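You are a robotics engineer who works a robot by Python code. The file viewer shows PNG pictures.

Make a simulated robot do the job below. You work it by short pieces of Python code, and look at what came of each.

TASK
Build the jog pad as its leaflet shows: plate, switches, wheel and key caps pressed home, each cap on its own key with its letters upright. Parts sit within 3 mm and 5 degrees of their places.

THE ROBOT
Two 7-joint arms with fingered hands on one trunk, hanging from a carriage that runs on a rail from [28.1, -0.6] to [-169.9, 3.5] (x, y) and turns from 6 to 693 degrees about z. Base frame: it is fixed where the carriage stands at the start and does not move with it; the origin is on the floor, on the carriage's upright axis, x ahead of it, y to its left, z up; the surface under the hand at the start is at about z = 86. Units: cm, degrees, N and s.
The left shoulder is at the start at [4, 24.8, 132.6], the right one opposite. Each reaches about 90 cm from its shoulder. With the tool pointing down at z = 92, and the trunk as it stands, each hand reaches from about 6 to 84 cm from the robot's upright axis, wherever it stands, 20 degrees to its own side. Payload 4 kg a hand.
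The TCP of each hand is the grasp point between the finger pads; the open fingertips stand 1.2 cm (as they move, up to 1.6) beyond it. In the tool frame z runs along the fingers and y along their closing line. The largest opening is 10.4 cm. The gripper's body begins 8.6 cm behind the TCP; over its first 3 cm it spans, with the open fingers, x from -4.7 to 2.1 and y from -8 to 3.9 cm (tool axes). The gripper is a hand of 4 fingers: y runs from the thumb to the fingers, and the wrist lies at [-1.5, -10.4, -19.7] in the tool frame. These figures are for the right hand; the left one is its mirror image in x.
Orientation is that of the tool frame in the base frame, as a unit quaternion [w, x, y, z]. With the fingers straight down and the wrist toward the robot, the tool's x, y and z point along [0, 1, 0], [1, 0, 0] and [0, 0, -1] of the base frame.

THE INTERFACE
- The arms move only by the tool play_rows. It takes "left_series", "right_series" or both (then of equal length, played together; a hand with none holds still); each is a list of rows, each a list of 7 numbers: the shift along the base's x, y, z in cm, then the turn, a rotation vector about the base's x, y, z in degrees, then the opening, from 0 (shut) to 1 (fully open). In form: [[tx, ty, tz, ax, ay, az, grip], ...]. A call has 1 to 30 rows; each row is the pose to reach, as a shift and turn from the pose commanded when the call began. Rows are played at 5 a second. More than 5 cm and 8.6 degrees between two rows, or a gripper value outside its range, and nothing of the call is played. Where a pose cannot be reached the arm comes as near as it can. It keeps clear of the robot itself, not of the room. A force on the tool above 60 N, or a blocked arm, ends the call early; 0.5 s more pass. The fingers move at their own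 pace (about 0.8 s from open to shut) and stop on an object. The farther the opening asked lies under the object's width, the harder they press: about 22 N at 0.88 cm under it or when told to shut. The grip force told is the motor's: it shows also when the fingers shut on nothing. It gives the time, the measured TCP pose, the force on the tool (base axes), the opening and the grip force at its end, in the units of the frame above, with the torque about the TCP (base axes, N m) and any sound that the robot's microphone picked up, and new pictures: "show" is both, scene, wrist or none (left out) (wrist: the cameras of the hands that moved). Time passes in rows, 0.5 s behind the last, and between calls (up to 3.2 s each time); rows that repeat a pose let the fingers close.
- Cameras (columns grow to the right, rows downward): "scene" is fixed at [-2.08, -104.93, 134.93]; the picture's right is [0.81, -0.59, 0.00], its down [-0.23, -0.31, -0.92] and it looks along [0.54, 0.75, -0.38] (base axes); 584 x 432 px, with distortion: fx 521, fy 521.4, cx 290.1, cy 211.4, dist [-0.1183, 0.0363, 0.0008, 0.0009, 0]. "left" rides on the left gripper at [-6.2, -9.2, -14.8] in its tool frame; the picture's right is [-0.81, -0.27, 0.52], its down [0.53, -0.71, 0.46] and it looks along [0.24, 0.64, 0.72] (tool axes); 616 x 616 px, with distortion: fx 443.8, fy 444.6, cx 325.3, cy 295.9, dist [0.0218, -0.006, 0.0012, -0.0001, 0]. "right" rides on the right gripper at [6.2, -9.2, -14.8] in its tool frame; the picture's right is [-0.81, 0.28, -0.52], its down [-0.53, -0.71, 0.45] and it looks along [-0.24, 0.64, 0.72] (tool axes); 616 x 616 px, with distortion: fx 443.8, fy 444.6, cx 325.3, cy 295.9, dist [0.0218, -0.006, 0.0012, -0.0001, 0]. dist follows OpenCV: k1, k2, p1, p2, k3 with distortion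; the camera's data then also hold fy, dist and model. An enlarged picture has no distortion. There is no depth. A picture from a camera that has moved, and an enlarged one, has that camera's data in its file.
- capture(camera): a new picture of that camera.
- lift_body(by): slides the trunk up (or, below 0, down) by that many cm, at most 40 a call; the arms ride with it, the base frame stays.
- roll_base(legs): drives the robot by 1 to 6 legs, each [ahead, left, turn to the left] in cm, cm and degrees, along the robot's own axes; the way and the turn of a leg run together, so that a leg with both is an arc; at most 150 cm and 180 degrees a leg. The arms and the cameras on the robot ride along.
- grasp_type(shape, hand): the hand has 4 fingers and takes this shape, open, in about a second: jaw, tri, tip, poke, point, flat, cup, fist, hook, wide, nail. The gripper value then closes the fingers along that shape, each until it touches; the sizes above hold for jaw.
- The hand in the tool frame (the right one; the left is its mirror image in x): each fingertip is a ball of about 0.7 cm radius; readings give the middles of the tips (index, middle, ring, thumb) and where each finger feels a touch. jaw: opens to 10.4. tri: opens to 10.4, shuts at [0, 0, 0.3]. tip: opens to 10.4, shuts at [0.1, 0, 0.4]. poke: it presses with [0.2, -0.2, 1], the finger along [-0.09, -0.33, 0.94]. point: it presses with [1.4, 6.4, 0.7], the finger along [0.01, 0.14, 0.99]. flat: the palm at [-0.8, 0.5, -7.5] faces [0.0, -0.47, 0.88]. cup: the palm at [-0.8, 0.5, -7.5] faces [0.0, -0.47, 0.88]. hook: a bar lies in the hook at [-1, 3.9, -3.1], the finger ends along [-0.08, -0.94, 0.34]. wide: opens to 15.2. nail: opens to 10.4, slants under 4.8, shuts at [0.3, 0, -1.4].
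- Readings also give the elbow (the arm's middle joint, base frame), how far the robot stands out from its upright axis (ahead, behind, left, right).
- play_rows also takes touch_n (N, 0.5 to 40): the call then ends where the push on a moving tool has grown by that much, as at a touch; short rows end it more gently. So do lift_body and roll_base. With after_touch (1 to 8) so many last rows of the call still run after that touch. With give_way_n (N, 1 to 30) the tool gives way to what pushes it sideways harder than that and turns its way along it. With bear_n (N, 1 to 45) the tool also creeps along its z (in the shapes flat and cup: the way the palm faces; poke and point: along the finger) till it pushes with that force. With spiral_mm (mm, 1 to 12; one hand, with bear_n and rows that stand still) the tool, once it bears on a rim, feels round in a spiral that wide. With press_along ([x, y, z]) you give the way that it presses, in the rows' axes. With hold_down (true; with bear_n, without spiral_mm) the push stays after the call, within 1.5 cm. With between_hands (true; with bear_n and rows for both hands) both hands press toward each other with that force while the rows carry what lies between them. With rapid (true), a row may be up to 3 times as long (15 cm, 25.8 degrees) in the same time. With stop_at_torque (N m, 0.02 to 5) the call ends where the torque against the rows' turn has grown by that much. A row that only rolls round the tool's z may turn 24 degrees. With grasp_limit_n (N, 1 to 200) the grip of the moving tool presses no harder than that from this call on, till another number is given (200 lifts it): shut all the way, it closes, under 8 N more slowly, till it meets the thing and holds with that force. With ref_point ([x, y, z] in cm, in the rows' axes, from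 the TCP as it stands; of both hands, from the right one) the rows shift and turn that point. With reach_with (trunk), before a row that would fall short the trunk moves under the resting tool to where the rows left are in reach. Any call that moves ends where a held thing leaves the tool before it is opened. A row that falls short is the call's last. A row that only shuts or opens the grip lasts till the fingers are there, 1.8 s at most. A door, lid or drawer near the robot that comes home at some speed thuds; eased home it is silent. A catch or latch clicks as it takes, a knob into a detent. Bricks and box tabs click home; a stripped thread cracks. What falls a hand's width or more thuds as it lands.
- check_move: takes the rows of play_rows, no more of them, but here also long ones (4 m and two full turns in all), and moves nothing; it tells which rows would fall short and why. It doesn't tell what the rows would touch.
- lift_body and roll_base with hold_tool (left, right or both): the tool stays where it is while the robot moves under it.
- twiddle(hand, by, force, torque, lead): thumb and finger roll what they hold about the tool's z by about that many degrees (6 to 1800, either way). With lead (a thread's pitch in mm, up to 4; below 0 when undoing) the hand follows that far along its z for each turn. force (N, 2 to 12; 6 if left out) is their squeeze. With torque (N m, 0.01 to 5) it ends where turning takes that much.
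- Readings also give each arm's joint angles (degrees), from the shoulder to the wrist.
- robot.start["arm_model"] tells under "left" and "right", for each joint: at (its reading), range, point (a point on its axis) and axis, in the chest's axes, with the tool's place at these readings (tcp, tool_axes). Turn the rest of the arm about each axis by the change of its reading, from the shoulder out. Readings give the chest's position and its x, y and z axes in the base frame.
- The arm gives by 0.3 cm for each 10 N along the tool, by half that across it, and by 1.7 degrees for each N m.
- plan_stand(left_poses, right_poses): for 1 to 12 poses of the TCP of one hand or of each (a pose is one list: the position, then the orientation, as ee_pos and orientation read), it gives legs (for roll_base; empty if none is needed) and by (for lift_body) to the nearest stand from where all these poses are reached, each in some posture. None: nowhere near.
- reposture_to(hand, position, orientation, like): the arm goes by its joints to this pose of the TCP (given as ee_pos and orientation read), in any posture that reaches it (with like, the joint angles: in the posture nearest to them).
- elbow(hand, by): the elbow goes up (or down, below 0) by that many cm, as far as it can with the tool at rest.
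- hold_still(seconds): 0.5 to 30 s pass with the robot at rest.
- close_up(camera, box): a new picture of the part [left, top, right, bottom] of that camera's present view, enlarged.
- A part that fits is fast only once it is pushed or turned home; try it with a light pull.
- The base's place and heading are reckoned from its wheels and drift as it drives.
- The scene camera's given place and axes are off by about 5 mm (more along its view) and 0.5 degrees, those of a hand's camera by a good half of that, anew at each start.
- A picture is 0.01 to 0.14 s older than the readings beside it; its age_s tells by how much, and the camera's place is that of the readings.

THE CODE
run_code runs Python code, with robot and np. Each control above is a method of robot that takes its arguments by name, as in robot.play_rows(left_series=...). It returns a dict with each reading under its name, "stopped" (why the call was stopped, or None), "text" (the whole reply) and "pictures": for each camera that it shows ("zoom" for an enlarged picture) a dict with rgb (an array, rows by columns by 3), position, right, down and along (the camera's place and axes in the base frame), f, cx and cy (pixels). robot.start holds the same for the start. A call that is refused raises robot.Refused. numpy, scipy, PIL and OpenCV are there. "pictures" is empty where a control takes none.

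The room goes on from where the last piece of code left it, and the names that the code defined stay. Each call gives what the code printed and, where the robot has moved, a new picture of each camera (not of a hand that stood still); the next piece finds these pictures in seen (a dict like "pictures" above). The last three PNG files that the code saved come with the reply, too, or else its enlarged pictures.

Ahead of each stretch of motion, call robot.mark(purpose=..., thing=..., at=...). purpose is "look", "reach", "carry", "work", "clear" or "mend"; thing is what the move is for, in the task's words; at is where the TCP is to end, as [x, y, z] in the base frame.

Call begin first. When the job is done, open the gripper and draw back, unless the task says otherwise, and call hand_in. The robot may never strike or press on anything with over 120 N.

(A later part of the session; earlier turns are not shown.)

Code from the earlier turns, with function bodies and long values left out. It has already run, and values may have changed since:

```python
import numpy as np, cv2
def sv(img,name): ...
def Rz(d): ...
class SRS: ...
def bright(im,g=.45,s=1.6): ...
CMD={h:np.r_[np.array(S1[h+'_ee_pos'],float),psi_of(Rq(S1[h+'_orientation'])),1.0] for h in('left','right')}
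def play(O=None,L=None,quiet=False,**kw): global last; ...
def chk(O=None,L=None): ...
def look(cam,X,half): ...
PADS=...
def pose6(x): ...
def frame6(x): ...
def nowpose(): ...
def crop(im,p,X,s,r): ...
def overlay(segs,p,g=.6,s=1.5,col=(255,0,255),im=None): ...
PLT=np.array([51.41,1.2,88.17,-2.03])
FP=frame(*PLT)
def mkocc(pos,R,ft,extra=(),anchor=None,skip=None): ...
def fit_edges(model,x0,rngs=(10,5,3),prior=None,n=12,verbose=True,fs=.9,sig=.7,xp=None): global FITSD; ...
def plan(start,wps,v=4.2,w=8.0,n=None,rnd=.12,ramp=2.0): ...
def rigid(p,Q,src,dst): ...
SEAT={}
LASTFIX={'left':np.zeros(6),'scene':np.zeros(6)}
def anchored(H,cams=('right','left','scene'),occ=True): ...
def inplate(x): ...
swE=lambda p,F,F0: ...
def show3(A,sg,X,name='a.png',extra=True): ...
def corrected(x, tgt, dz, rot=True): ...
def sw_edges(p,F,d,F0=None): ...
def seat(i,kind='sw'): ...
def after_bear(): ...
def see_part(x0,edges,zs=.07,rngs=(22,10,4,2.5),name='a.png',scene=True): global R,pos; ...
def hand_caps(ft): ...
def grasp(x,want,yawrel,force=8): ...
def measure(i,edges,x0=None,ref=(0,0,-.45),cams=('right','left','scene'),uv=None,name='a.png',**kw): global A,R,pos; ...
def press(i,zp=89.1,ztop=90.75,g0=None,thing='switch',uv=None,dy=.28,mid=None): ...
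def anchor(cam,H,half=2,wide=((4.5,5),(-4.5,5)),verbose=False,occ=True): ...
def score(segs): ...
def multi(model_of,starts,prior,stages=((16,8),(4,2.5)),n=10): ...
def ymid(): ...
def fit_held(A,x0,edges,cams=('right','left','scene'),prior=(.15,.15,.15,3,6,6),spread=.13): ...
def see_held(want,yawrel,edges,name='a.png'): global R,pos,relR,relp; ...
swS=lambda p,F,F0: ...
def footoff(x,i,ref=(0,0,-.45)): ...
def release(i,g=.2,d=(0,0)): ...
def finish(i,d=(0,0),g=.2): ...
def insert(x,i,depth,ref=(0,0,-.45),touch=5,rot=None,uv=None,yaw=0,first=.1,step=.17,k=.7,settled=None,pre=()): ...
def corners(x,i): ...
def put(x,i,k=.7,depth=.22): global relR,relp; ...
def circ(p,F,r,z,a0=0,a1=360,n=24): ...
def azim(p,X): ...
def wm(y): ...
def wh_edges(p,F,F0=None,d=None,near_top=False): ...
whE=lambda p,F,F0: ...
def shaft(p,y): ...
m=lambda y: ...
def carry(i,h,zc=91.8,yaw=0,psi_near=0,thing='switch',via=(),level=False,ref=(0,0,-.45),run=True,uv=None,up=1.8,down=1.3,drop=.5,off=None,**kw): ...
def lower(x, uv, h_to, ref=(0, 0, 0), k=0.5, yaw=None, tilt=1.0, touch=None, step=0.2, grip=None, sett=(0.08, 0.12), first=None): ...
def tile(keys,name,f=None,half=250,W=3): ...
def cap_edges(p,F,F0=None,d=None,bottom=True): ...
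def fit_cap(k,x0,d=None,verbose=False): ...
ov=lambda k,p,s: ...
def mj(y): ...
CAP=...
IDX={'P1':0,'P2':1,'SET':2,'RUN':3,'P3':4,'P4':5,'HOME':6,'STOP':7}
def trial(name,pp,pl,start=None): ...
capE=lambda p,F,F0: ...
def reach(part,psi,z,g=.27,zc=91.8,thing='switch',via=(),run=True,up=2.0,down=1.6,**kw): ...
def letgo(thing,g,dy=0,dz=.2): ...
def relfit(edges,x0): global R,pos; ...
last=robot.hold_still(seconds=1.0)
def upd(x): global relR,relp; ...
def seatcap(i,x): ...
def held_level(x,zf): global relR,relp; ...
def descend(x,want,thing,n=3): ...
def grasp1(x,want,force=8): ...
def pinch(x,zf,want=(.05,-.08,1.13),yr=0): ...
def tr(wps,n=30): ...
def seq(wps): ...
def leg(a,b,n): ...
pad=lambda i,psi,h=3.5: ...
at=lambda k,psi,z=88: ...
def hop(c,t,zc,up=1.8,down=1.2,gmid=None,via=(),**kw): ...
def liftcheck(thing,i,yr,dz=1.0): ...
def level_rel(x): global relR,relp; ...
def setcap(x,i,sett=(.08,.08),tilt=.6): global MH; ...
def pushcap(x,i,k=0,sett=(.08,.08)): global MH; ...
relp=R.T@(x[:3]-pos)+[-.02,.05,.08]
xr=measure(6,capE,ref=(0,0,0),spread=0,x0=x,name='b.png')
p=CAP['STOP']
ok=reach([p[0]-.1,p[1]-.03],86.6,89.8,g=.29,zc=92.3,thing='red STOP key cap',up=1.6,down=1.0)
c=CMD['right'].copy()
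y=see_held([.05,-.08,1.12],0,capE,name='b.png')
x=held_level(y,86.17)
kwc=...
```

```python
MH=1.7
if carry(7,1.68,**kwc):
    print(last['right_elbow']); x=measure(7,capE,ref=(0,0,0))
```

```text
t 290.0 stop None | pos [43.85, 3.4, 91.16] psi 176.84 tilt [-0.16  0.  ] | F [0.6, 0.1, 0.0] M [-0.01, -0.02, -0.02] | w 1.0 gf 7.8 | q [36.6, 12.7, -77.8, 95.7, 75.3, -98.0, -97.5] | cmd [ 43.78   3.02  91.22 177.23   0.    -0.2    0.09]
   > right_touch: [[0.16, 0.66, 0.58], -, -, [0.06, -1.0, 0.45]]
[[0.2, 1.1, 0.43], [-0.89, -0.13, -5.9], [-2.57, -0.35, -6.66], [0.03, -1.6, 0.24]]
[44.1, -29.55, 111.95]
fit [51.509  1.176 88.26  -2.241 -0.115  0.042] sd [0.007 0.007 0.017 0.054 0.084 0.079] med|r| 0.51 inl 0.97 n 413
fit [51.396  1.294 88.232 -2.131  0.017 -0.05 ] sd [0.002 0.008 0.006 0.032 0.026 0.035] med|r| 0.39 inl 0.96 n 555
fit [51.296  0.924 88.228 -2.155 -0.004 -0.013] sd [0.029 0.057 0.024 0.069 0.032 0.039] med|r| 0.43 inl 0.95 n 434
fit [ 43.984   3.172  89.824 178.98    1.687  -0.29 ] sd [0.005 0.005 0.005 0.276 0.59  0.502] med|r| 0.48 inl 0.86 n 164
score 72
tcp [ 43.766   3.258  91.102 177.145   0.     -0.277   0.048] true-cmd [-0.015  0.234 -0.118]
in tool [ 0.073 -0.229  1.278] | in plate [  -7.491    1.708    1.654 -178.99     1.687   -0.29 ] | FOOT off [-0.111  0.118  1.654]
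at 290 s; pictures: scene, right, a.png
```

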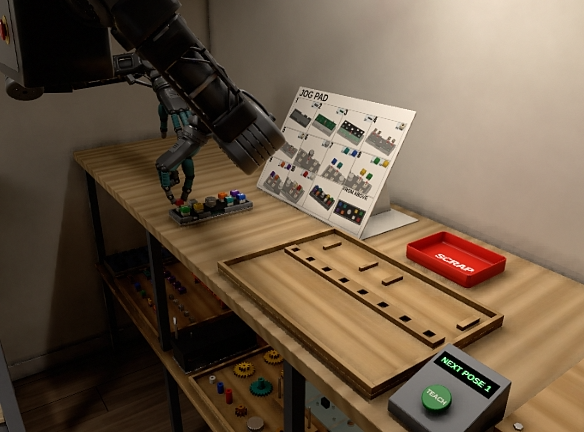

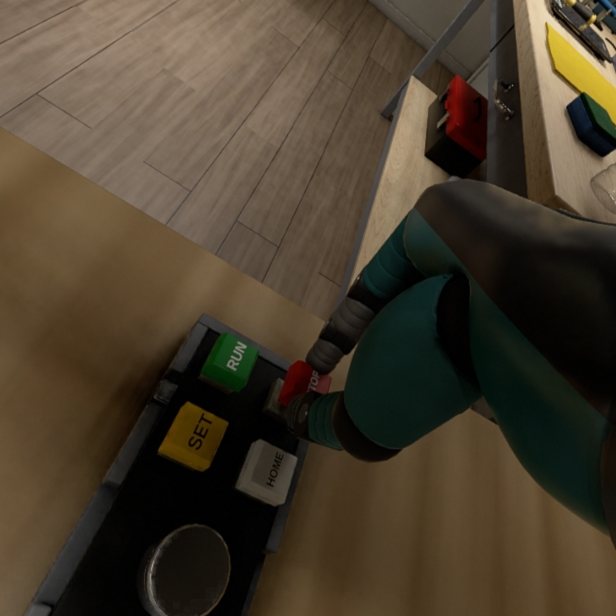

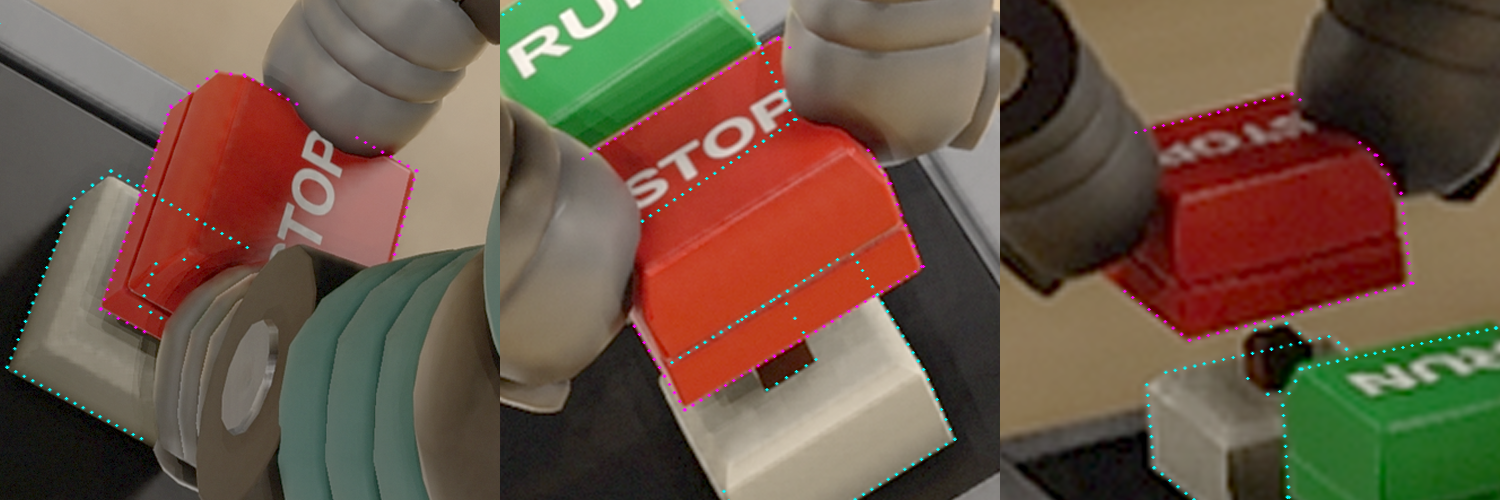

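```python
x,ok=setcap(x,7,sett=(.12,.04))
```

```text
shift [ 0.063 -0.019  0.003 -0.764  0.    -1.006  0.205]
t 290.9 stop None | pos [43.9, 3.18, 90.81] psi 176.19 tilt [-1.38 -0.04] | F [-0.6, -0.1, 0.4] M [0.01, 0.0, 0.0] | w 1.0 gf 7.9 | q [36.4, 12.7, -77.4, 94.5, 75.9, -97.8, -98.0] | cmd [ 43.84   3.01  90.93 176.47   0.    -1.2    0.3 ]
   > right_touch: [[0.08, 0.69, 0.6], -, -, [0.02, -1.03, 0.44]]
[[0.2, 1.1, 0.43], [-0.89, -0.13, -5.9], [-2.57, -0.35, -6.66], [0.03, -1.6, 0.24]]
fit [51.48   1.147 88.277 -2.112 -0.105  0.054] sd [0.007 0.007 0.017 0.053 0.08  0.077] med|r| 0.46 inl 0.96 n 452
fit [51.405  1.302 88.216 -2.091 -0.025 -0.04 ] sd [0.002 0.009 0.006 0.033 0.028 0.036] med|r| 0.43 inl 0.95 n 520
fit [51.297  0.924 88.225 -2.155 -0.008 -0.013] sd [0.029 0.058 0.025 0.069 0.033 0.039] med|r| 0.43 inl 0.94 n 425
fit [ 44.118   3.097  89.471 178.699   1.135  -0.314] sd [0.005 0.005 0.005 0.3   0.591 0.507] med|r| 0.51 inl 0.84 n 164
score 68
tcp [ 43.925   3.183  90.751 176.252   0.     -1.413   0.173] true-cmd [ 0.081  0.178 -0.178]
in tool [ 0.069 -0.23   1.275] | in plate [  -7.355    1.637    1.301 -179.271    1.135   -0.314] | FOOT off [0.025 0.047 1.301]
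shift [-0.026 -0.045  0.    -0.55   0.     0.     0.   ]
t 292.4 stop None | pos [43.82, 3.1, 90.21] psi 175.54 tilt [-1.38 -0.03] | F [1.0, 0.3, 4.0] M [0.01, -0.01, -0.01] | w 1.01 gf 7.6 | q [36.0, 12.9, -77.5, 94.0, 75.5, -97.0, -98.2] | cmd [ 43.82   2.96  90.25 175.92   0.    -1.2    0.3 ]
   > right_touch: [[0.09, 0.75, 0.58], -, -, [0.15, -1.07, 0.53]]
   > heard: snap
[[0.2, 1.1, 0.43], [-0.89, -0.13, -5.9], [-2.57, -0.35, -6.66], [0.09, -1.6, 0.36]]
fit [51.433  1.081 88.227 -2.18  -0.049  0.007] sd [0.007 0.007 0.017 0.055 0.081 0.075] med|r| 0.44 inl 0.98 n 431
fit [51.379  1.277 88.206 -2.108 -0.044 -0.034] sd [0.002 0.009 0.007 0.034 0.028 0.037] med|r| 0.37 inl 0.94 n 464
fit [51.302  0.934 88.222 -2.145 -0.018 -0.016] sd [0.03  0.059 0.025 0.069 0.032 0.039] med|r| 0.42 inl 0.96 n 413
fit [ 44.095   3.045  88.981 177.116   1.008   2.185] sd [0.005 0.005 0.005 0.309 0.6   0.561] med|r| 0.55 inl 0.87 n 153
score 63
tcp [ 43.889   3.156  90.205 175.76    0.     -1.397   0.189] true-cmd [ 0.071  0.195 -0.043]
in tool [ 0.091 -0.244  1.219] | in plate [ -7.376   1.585   0.811 179.146   1.008   2.185] | FOOT off [ 0.004 -0.005  0.811]
snap True ok True
at 292 s; pictures: scene, right, b.png, a.png
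```

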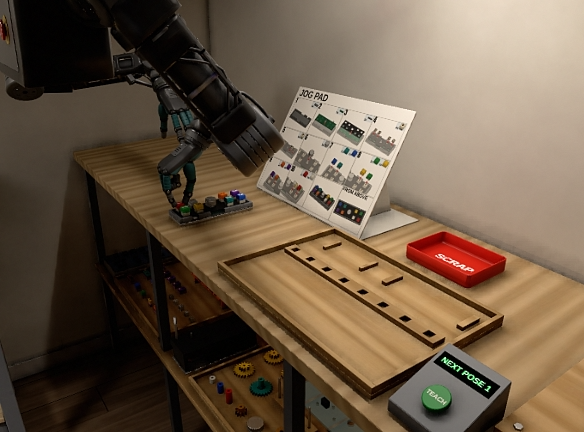

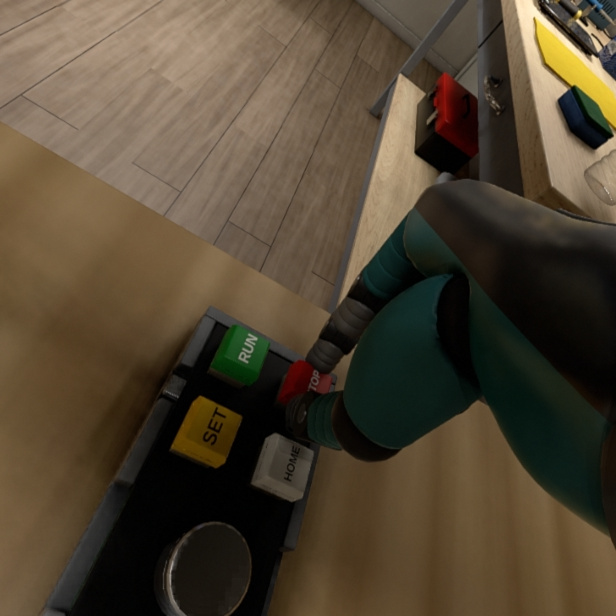

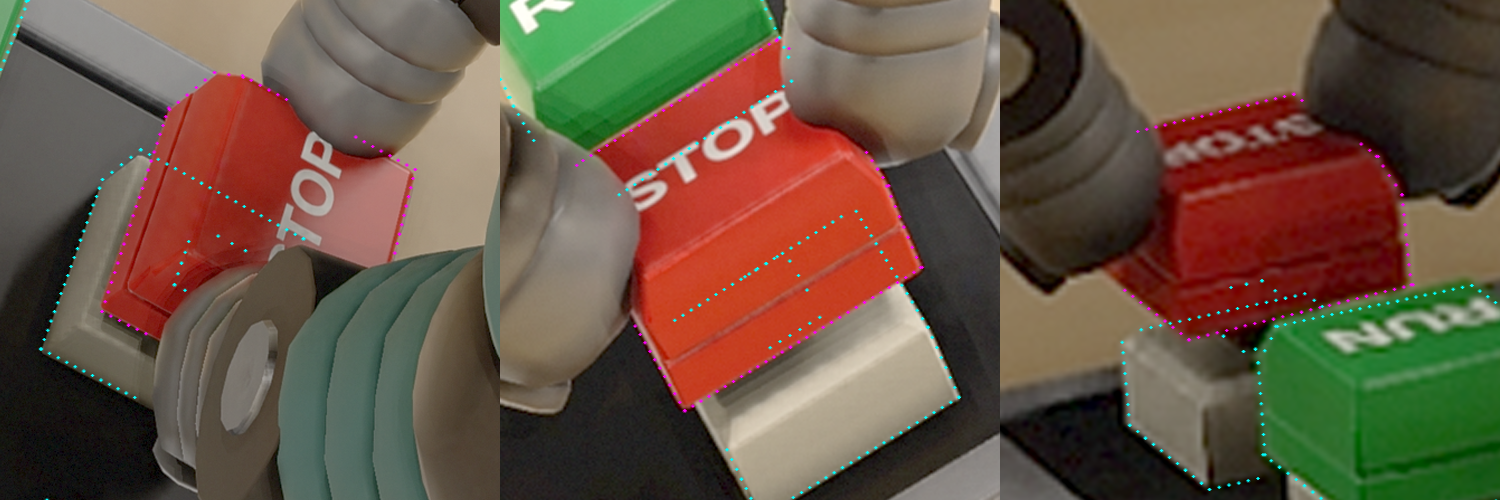

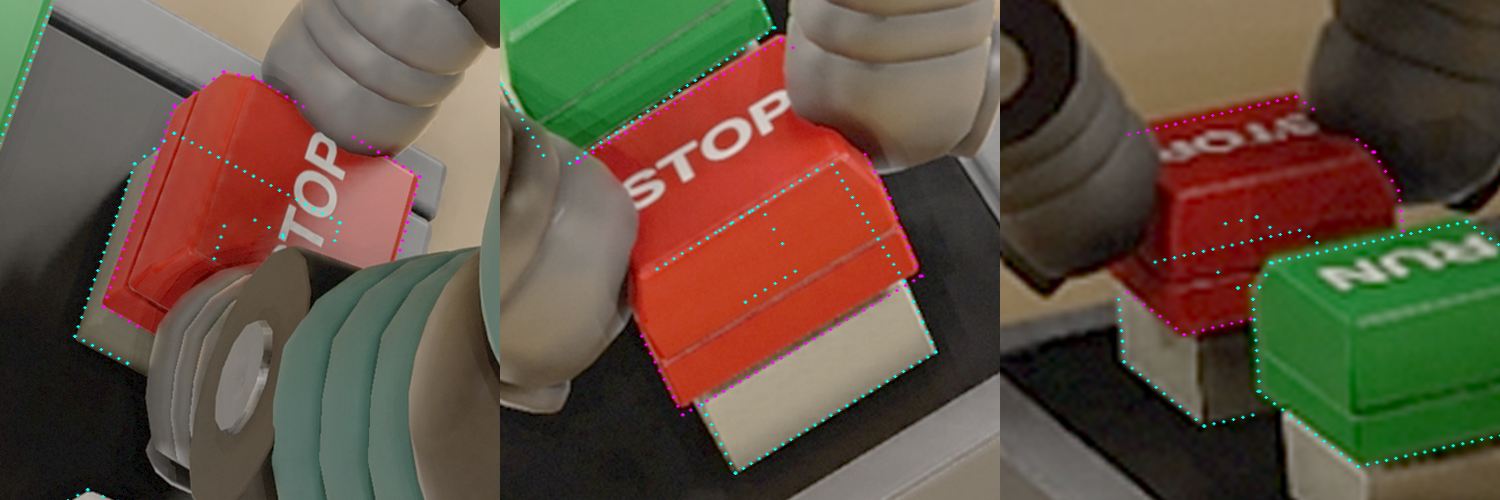

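```python
letgo('red STOP key cap',.23,dy=.06,dz=.35)
c=CMD['right'].copy(); w1=c.copy(); w1[2]+=2.2
t=np.array([52,-12,103,165,1,0,0.]); w2=c+(t-c)*.15; w2[2]=c[2]+5; w2[4]=.45
O=plan(c,[w1,w2,t])
if chk(O):
    robot.mark(purpose='clear',thing='jog pad',at=[52.,-12.,103.]); play(O)
l_=look('left',FP(0,0,1),9); s_=look('scene',FP(0,0,1),10)
sv(bright(l_['rgb'],.7,2),'a.png'); sv(bright(s_['rgb'],.7,2.4),'b.png')
```

```text
t 293.2 stop None | pos [43.75, 3.07, 90.44] psi 175.54 tilt [-1.3  -0.11] | F [-1.5, 0.4, -0.1] M [0.0, -0.03, 0.0] | w 2.06 gf 0.1 | q [36.0, 13.0, -77.5, 94.4, 75.6, -97.2, -98.0] | cmd [ 43.76   2.96  90.6  175.92   0.23  -1.2    0.3 ]
   > right_touch: [-, -, -, [0.29, -2.95, 0.49]]
[[0.03, 1.77, 0.42], [-0.76, -0.3, -5.61], [-2.53, -0.6, -6.39], [-0.02, -2.1, 0.29]]
t 295.3 stop None | pos [52.04, -11.97, 102.77] psi 164.47 tilt [-0.32  0.04] | F [0.7, -0.1, 0.4] M [0.0, 0.0, 0.02] | w 9.69 gf 0.1 | q [45.8, 38.9, -64.7, 112.0, 94.7, -102.3, -94.7] | cmd [ 52. -12. 103. 165.   1.   0.   0.]
at 296 s; pictures: scene, right, a.png, b.png
```

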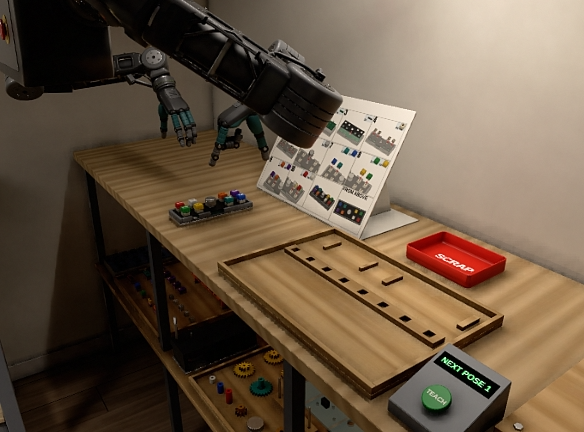

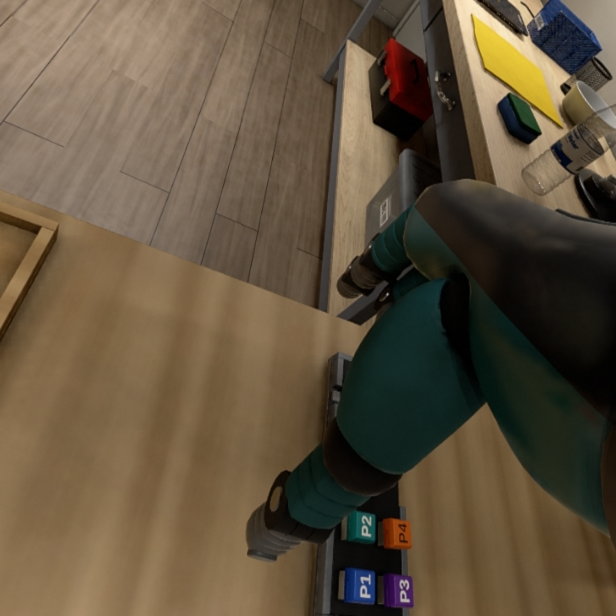

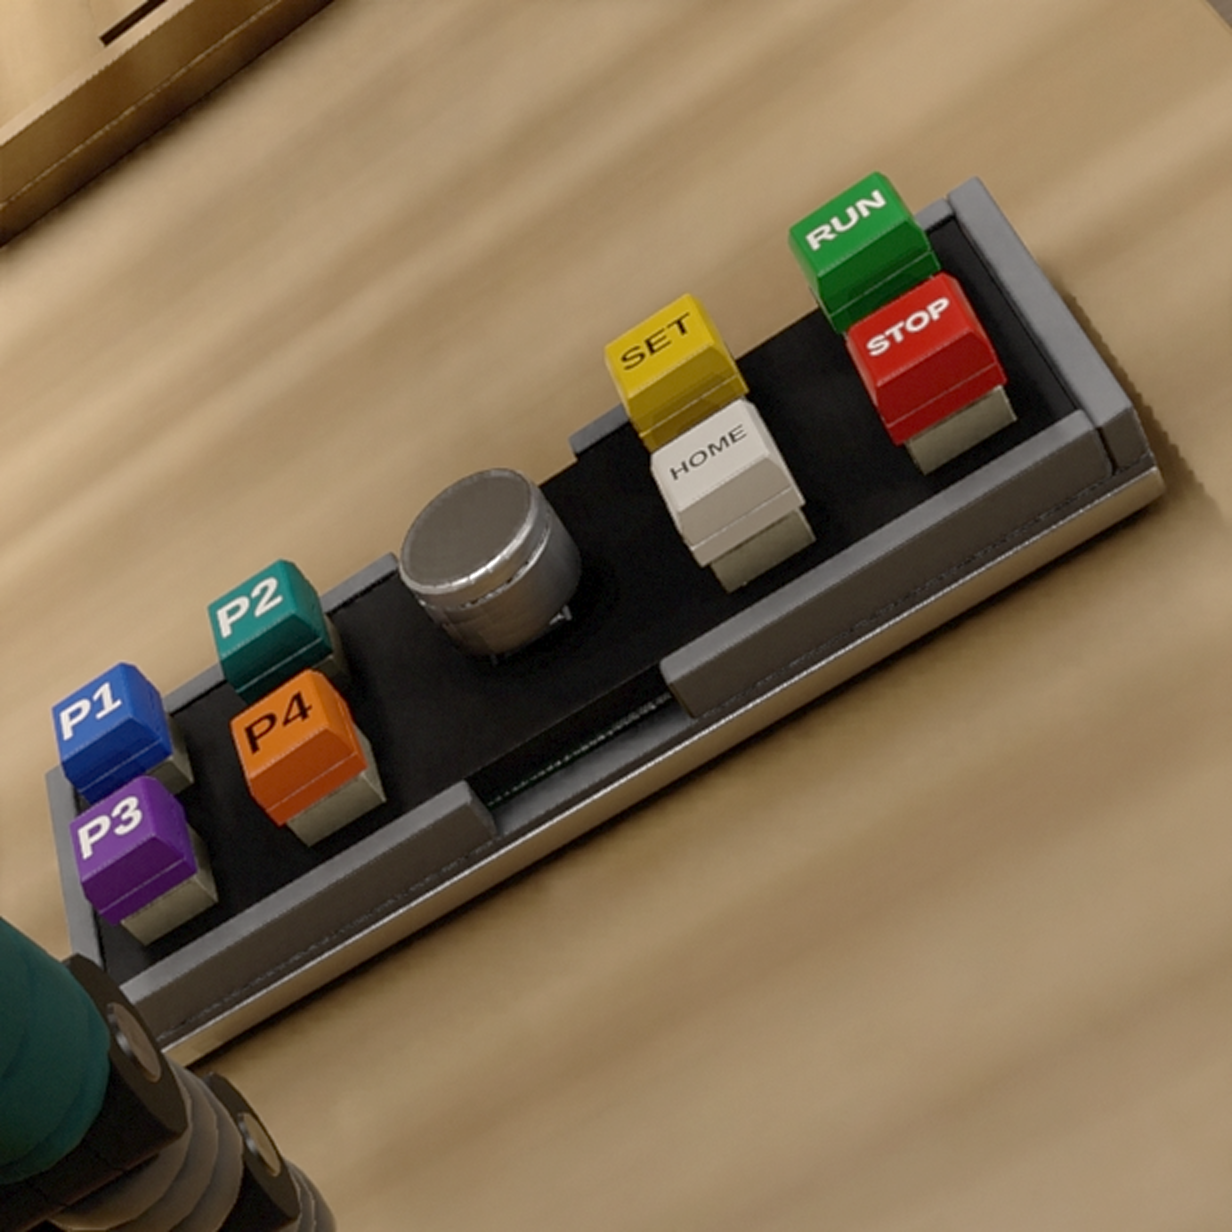

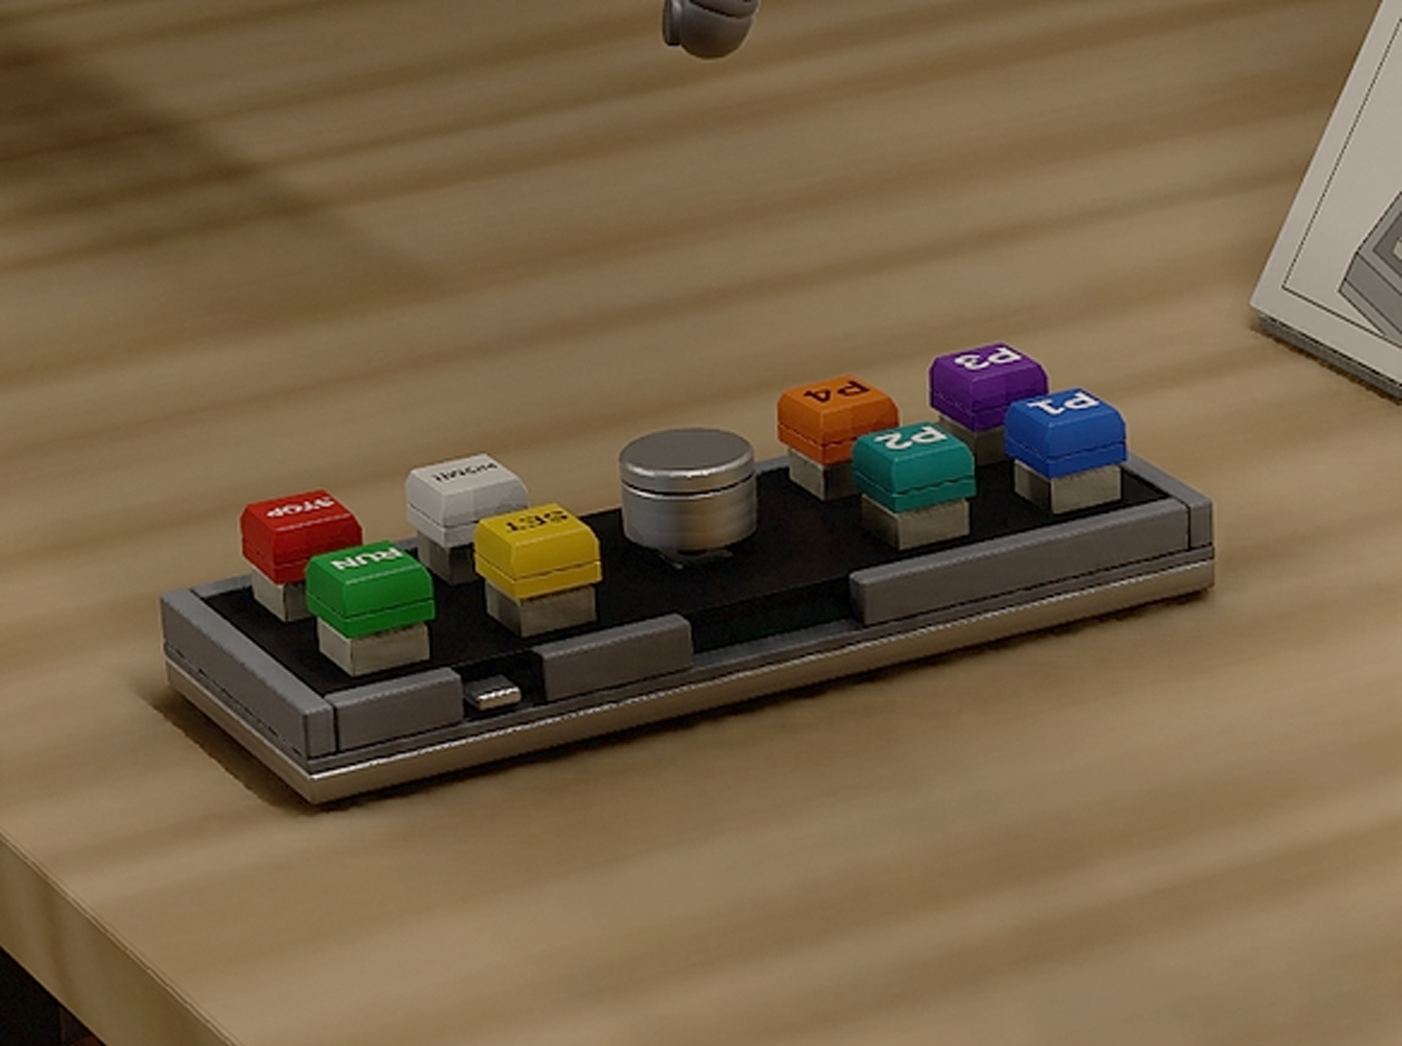

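```python
SEAT[7]=('cap',np.array([*PADS[7,:2],.87,180,0,0]))
for nm,i in list(IDX.items())+[('wheel',None)]:
    uv=(0,0) if i is None else PADS[i,:2]
    B={c_:anchor(c_,FP(*uv,1.3),occ=False,verbose=False) for c_ in('left','scene')}
    pics=[B[c_][0][0] for c_ in B]; pos,R=nowpose()
    for p in pics: p['occ']=mkocc(pos,R,last['right_fingertips'],skip='W' if i is None else i)
    E=capE if i is not None else whE
    x0=np.r_[FP(*uv,.87 if i is not None else .45),PLT[3]+180,0,0]
    def model_of(x):
        F0=frame6(x); return lambda y:sum([E(p,frame6(y),F0) for p in pics],[])
    xx,sg=multi(model_of,[x0],(.15,.15,.15,4,4,4),stages=((8,5),(4,2.5))); y=inplate(xx)
    print('RESULT',nm,'off',(y[:2]-uv).round(2),'h %.2f'%y[2],'yaw %.1f'%(y[3]%360-180),'tilt',y[4:].round(1))
now=robot.capture(camera='scene')['pictures']['scene']['rgb']; st=robot.start['pictures']['scene']['rgb']
sv(np.hstack([bright(st,.7,1.5),bright(now,.7,1.5)]),'a.png')
```

```text
fit [51.405  1.298 88.217 -2.13   0.025 -0.037] sd [0.002 0.008 0.005 0.031 0.026 0.034] med|r| 0.40 inl 0.95 n 748
fit [51.317  0.961 88.218 -2.166 -0.002 -0.014] sd [0.028 0.056 0.024 0.067 0.031 0.038] med|r| 0.37 inl 0.96 n 469
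fit [ 58.734  -0.653  89.034 178.407  -0.311   0.779] sd [0.007 0.011 0.007 0.409 0.787 0.655] med|r| 0.31 inl 0.98 n 189
score 77
RESULT P1 off [ 0.01 -0.  ] h 0.86 yaw 0.4 tilt [-0.3  0.8]
fit [51.406  1.295 88.216 -2.139  0.018 -0.036] sd [0.002 0.008 0.005 0.032 0.026 0.034] med|r| 0.41 inl 0.95 n 743
fit [51.317  0.962 88.217 -2.163 -0.002 -0.014] sd [0.028 0.056 0.024 0.067 0.031 0.038] med|r| 0.37 inl 0.96 n 469
fit [ 55.349  -0.55   89.025 178.027  -0.484   0.675] sd [0.006 0.012 0.008 0.357 0.693 0.629] med|r| 0.37 inl 0.96 n 192
score 76
RESULT P2 off [ 0.01 -0.02] h 0.86 yaw 0.1 tilt [-0.5  0.7]
fit [51.403  1.311 88.226 -2.11   0.027 -0.047] sd [0.001 0.007 0.005 0.03  0.024 0.035] med|r| 0.50 inl 0.95 n 720
fit [51.317  0.962 88.217 -2.164 -0.002 -0.014] sd [0.028 0.056 0.024 0.067 0.031 0.038] med|r| 0.36 inl 0.96 n 469
fit [ 47.378  -0.234  89.021 177.618  -0.135   1.43 ] sd [0.005 0.012 0.008 0.264 0.553 0.541] med|r| 0.35 inl 0.99 n 192
score 75
RESULT SET off [0.01 0.01] h 0.85 yaw -0.4 tilt [-0.1  1.4]
fit [51.404  1.306 88.225 -2.11   0.026 -0.044] sd [0.001 0.007 0.005 0.031 0.025 0.035] med|r| 0.51 inl 0.94 n 725
fit [51.317  0.961 88.217 -2.165 -0.002 -0.014] sd [0.028 0.056 0.024 0.067 0.031 0.038] med|r| 0.37 inl 0.96 n 469
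fit [ 43.983  -0.107  89.038 178.972  -0.186   0.649] sd [0.005 0.012 0.008 0.262 0.565 0.538] med|r| 0.33 inl 0.95 n 192
score 68
RESULT RUN off [0.   0.02] h 0.87 yaw 1.0 tilt [-0.2  0.6]
fit [51.406  1.298 88.218 -2.127  0.024 -0.036] sd [0.002 0.008 0.005 0.032 0.026 0.034] med|r| 0.42 inl 0.94 n 737
fit [51.316  0.959 88.218 -2.164 -0.002 -0.014] sd [0.028 0.056 0.024 0.067 0.031 0.038] med|r| 0.37 inl 0.95 n 469
fit [ 58.83    2.5    89.034 177.323  -1.878   5.619] sd [0.008 0.012 0.009 0.569 0.797 0.888] med|r| 0.48 inl 0.90 n 179
score 63
RESULT P3 off [-0.01 -0.03] h 0.86 yaw -0.6 tilt [-1.9  5.6]
fit [51.405  1.296 88.218 -2.133  0.025 -0.035] sd [0.002 0.008 0.005 0.032 0.026 0.034] med|r| 0.40 inl 0.95 n 747
fit [51.316  0.961 88.218 -2.166 -0.002 -0.014] sd [0.028 0.056 0.024 0.067 0.031 0.038] med|r| 0.37 inl 0.95 n 469
fit [ 55.455   2.64   89.047 179.75   -1.456   1.381] sd [0.006 0.011 0.008 0.369 0.652 0.663] med|r| 0.37 inl 0.95 n 178
score 69
RESULT P4 off [ 0.   -0.01] h 0.88 yaw 1.8 tilt [-1.5  1.4]
fit [51.405  1.306 88.223 -2.113  0.012 -0.041] sd [0.001 0.008 0.005 0.03  0.025 0.035] med|r| 0.53 inl 0.95 n 722
fit [51.317  0.961 88.218 -2.165 -0.002 -0.014] sd [0.028 0.056 0.024 0.067 0.031 0.038] med|r| 0.37 inl 0.95 n 469
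fit [ 47.481   2.953  89.056 177.628  -0.644   1.954] sd [0.004 0.012 0.009 0.263 0.546 0.587] med|r| 0.27 inl 0.98 n 178
score 75
RESULT HOME off [0.   0.02] h 0.89 yaw -0.3 tilt [-0.6  2. ]
fit [51.403  1.305 88.225 -2.122  0.03  -0.051] sd [0.001 0.007 0.005 0.03  0.024 0.035] med|r| 0.48 inl 0.94 n 710
fit [51.317  0.962 88.217 -2.163 -0.002 -0.014] sd [0.028 0.056 0.024 0.067 0.031 0.038] med|r| 0.37 inl 0.95 n 469
fit [ 44.108   3.063  89.045 176.754   1.209   5.784] sd [0.005 0.015 0.011 0.268 0.546 0.72 ] med|r| 0.51 inl 0.93 n 178
score 64
RESULT STOP off [0.02 0.01] h 0.88 yaw -1.2 tilt [1.2 5.8]
fit [51.408  1.291 88.212 -2.109  0.016 -0.023] sd [0.002 0.008 0.006 0.031 0.025 0.034] med|r| 0.43 inl 0.94 n 736
fit [51.317  0.961 88.218 -2.166 -0.002 -0.014] sd [0.028 0.056 0.024 0.067 0.031 0.038] med|r| 0.37 inl 0.96 n 469
fit [ 51.348   1.216  88.645 173.097   0.054   0.367] sd [0.006 0.007 0.004 1.563 0.371 0.242] med|r| 0.20 inl 0.97 n 473
score 88
RESULT wheel off [-0.06  0.01] h 0.48 yaw -4.9 tilt [0.1 0.4]
at 340 s; pictures: a.png
```

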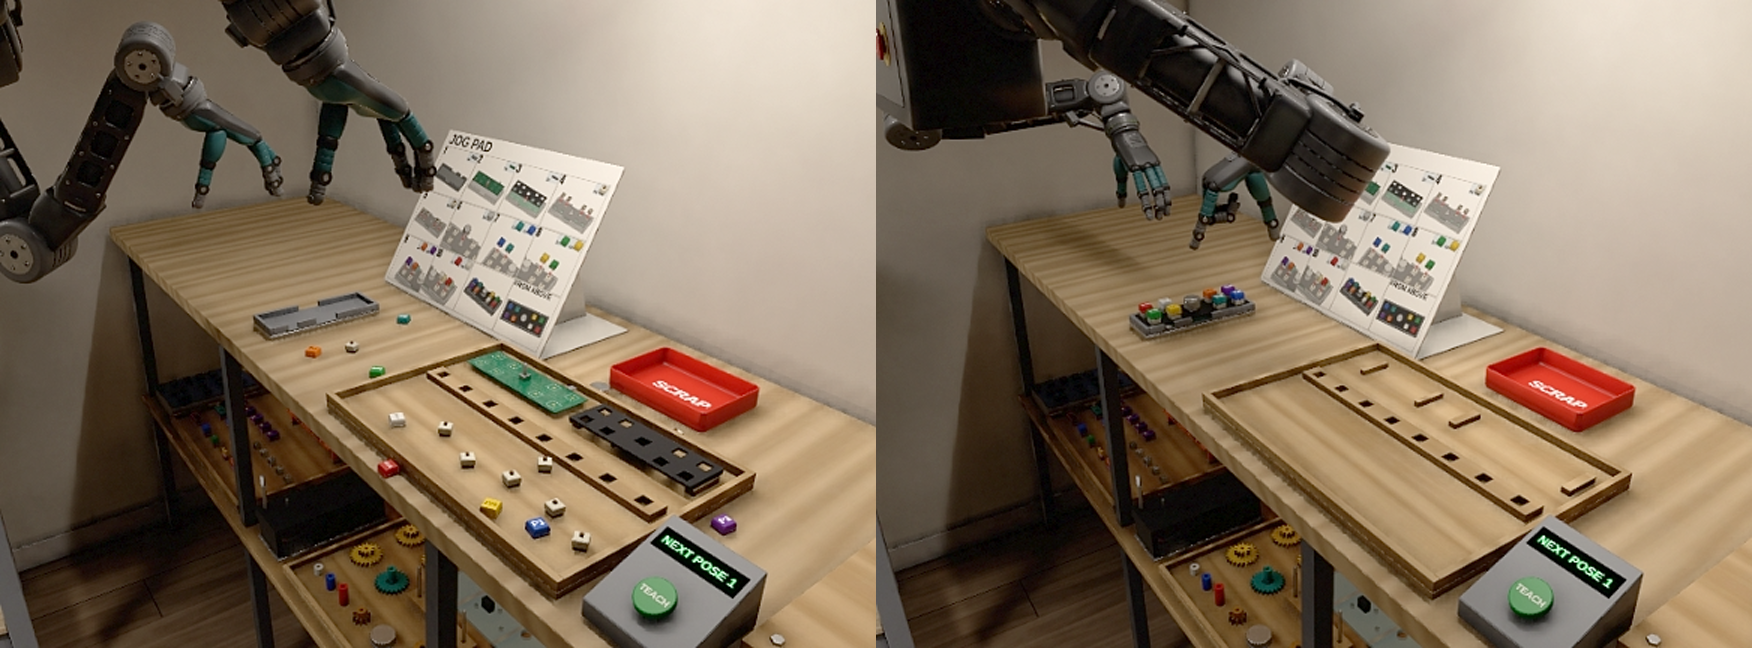

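```python
rows=[]; PICS={}
for nm in('P3','STOP'):
    i=IDX[nm]; uv=PADS[i,:2]
    B={c_:anchor(c_,FP(*uv,1.3),half=1.6,occ=False) for c_ in('left','scene')}
    pics=[B['left'][0][0],B['scene'][0][0]]
    # an enlarged scene view with the same anchoring
    xa=np.r_[PLT,0,0]+LASTFIX['scene']; o,Rb=pose6(xa); pics[1]=rigid(look('scene',FP(*uv,1.3),2),Rz(PLT[3])@Rb.T,o,PLT[:3]); PICS[nm]=pics
    x0=np.r_[FP(*uv,.875),PLT[3]+180+(1.3 if nm=='P3' else -.5),0,0]; ims=[]
    for p in pics:
        p['occ']=None; X=FP(*uv,1.2); s=380/(2.0*p['f']/np.linalg.norm(X-p['position']))
        ims.append(crop(bright(p['rgb'],.55,s),p,X,s,280)); 
        ims.append(crop(overlay(capE(p,frame6(x0),frame6(x0)),p,.55,s,col=(0,255,255)),p,X,s,280))
    rows.append(np.hstack([ims[0],ims[1],ims[3]]))
sv(np.vstack(rows),'a.png')
```

```text
fit [51.405  1.293 88.214 -2.134  0.026 -0.038] sd [0.002 0.008 0.005 0.032 0.026 0.034] med|r| 0.41 inl 0.95 n 738
fit [51.317  0.961 88.217 -2.166 -0.002 -0.014] sd [0.028 0.056 0.024 0.067 0.031 0.038] med|r| 0.37 inl 0.96 n 469
fit [51.403  1.302 88.221 -2.127  0.04  -0.05 ] sd [0.001 0.007 0.005 0.03  0.024 0.035] med|r| 0.50 inl 0.94 n 711
fit [51.316  0.96  88.218 -2.167 -0.002 -0.014] sd [0.028 0.056 0.024 0.067 0.031 0.038] med|r| 0.36 inl 0.95 n 469
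at 351 s; pictures: a.png
```

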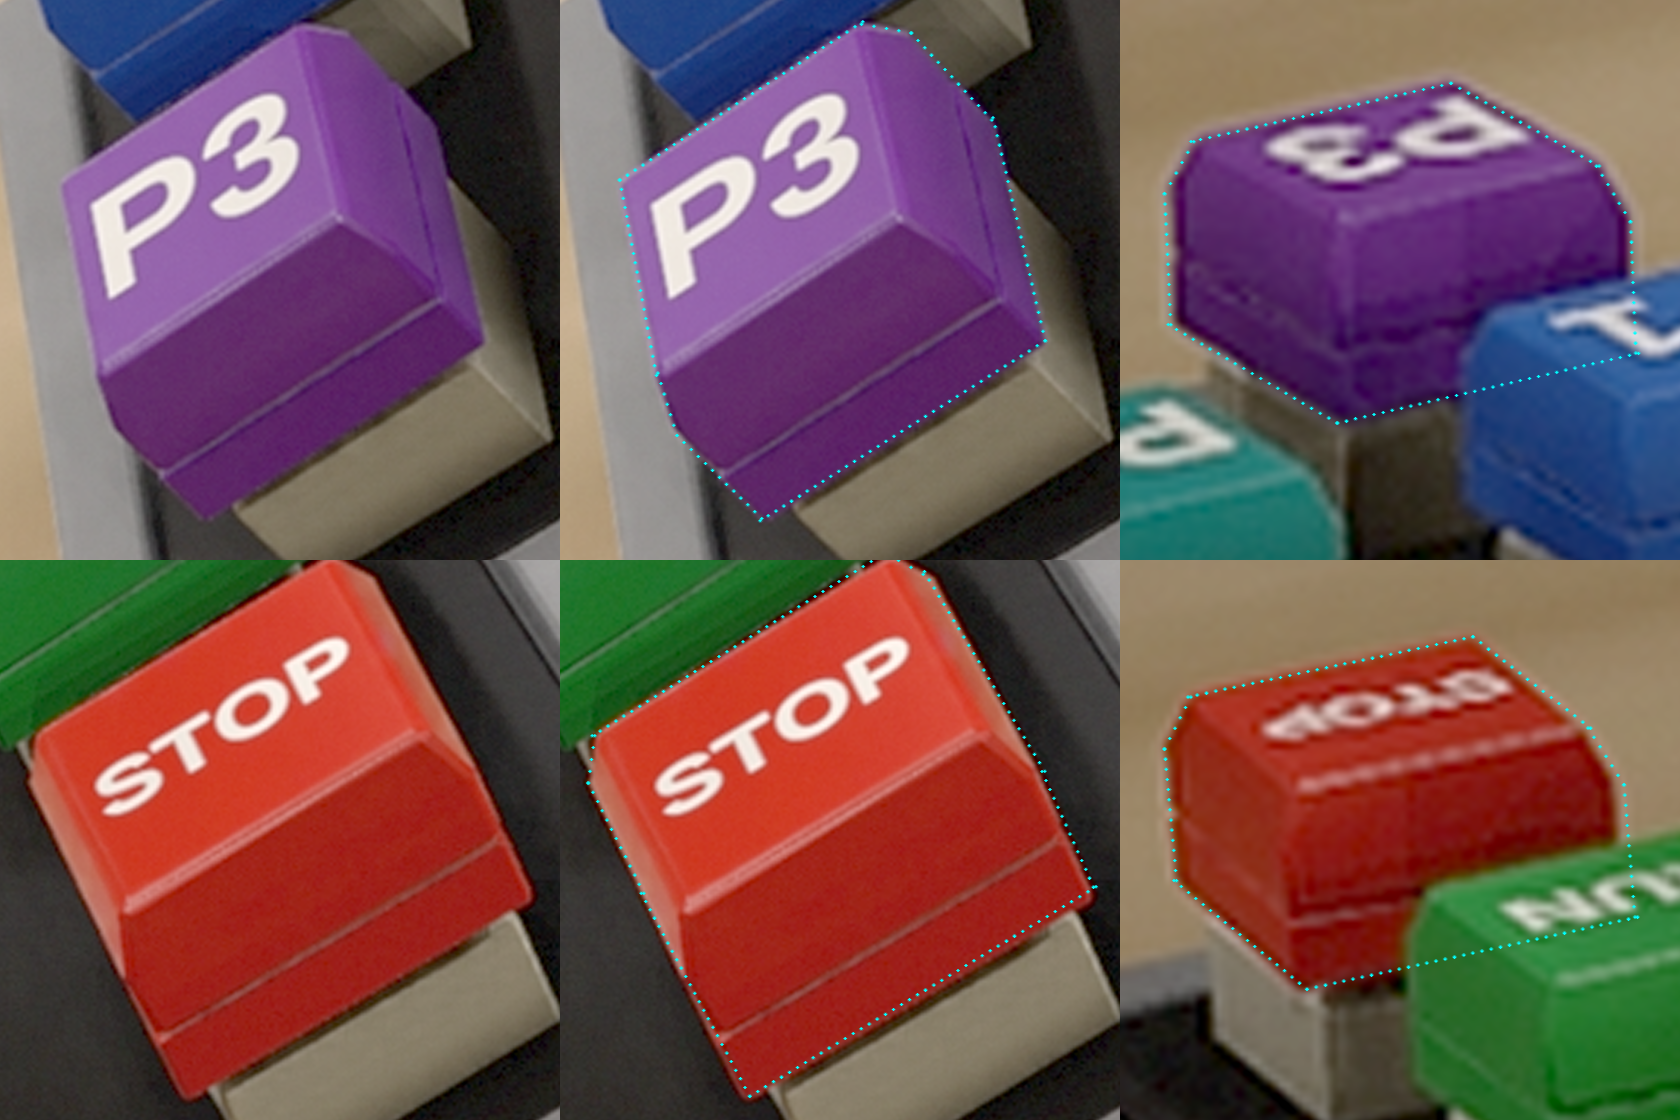

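```python
ims=[]
for nm in('P3','STOP'):
    i=IDX[nm]; uv=PADS[i,:2]; pics=PICS[nm]
    for p in pics: p['occ']=mkocc(pos,R,last['right_fingertips'],skip=i)
    x0=np.r_[FP(uv[0],uv[1]+(.02 if nm=='STOP' else 0),.865),PLT[3]+180+(1.3 if nm=='P3' else -1),0,0]; F0=frame6(x0)
    m=lambda y:sum([capE(p,frame6(y),F0) for p in pics],[])
    xx=fit_edges(m,x0,rngs=(4,3,2.5),n=14,prior=np.array([.15,.15,.15,5,5,5])); y=inplate(xx)
    print('RESULT',nm,'off',(y[:2]-uv).round(2),'h %.2f'%y[2],'yaw %.1f'%(y[3]%360-180),'tilt',y[4:].round(1))
    row=[]
    for p in pics:
        X=FP(*uv,1.3); s=340/(2.0*p['f']/np.linalg.norm(X-p['position'])); row.append(crop(overlay(m(xx),p,.55,s,col=(0,255,255)),p,X,s,280))
    ims.append(np.hstack(row))
sv(np.vstack(ims),'a.png')
```

```text
fit [ 58.844   2.511  89.039 178.819  -0.311   1.734] sd [0.007 0.012 0.009 0.424 0.715 0.659] med|r| 0.39 inl 0.98 n 208
RESULT P3 off [ 0.   -0.02] h 0.87 yaw 0.8 tilt [-0.3  1.7]
fit [ 44.105   3.065  89.048 176.736   1.173   1.825] sd [0.005 0.013 0.009 0.256 0.537 0.578] med|r| 0.39 inl 0.98 n 208
RESULT STOP off [0.01 0.01] h 0.88 yaw -1.2 tilt [1.2 1.8]
at 351 s; pictures: a.png
```

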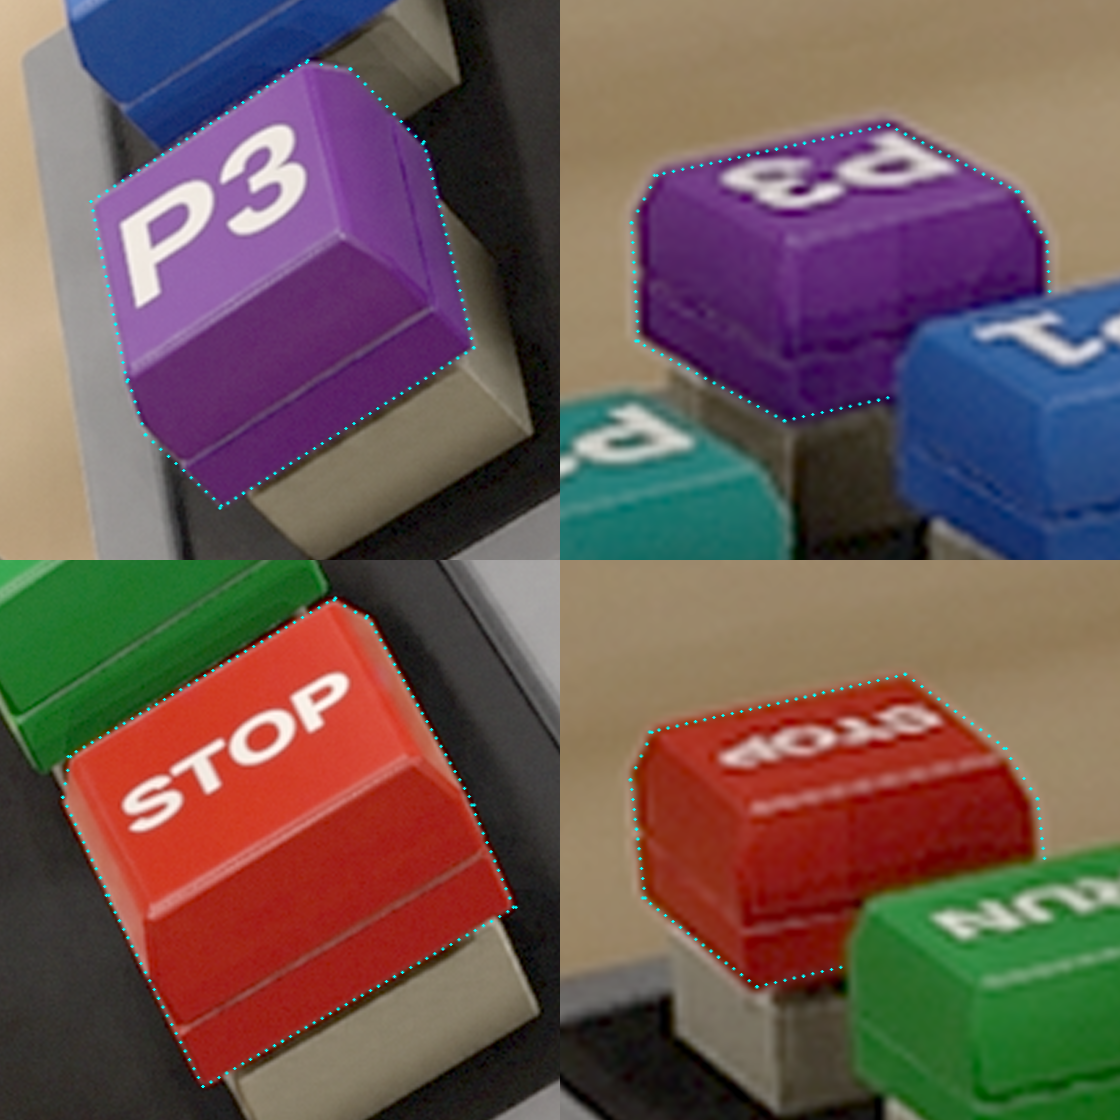

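Request:
hand_in()

```text
Handed in.
```

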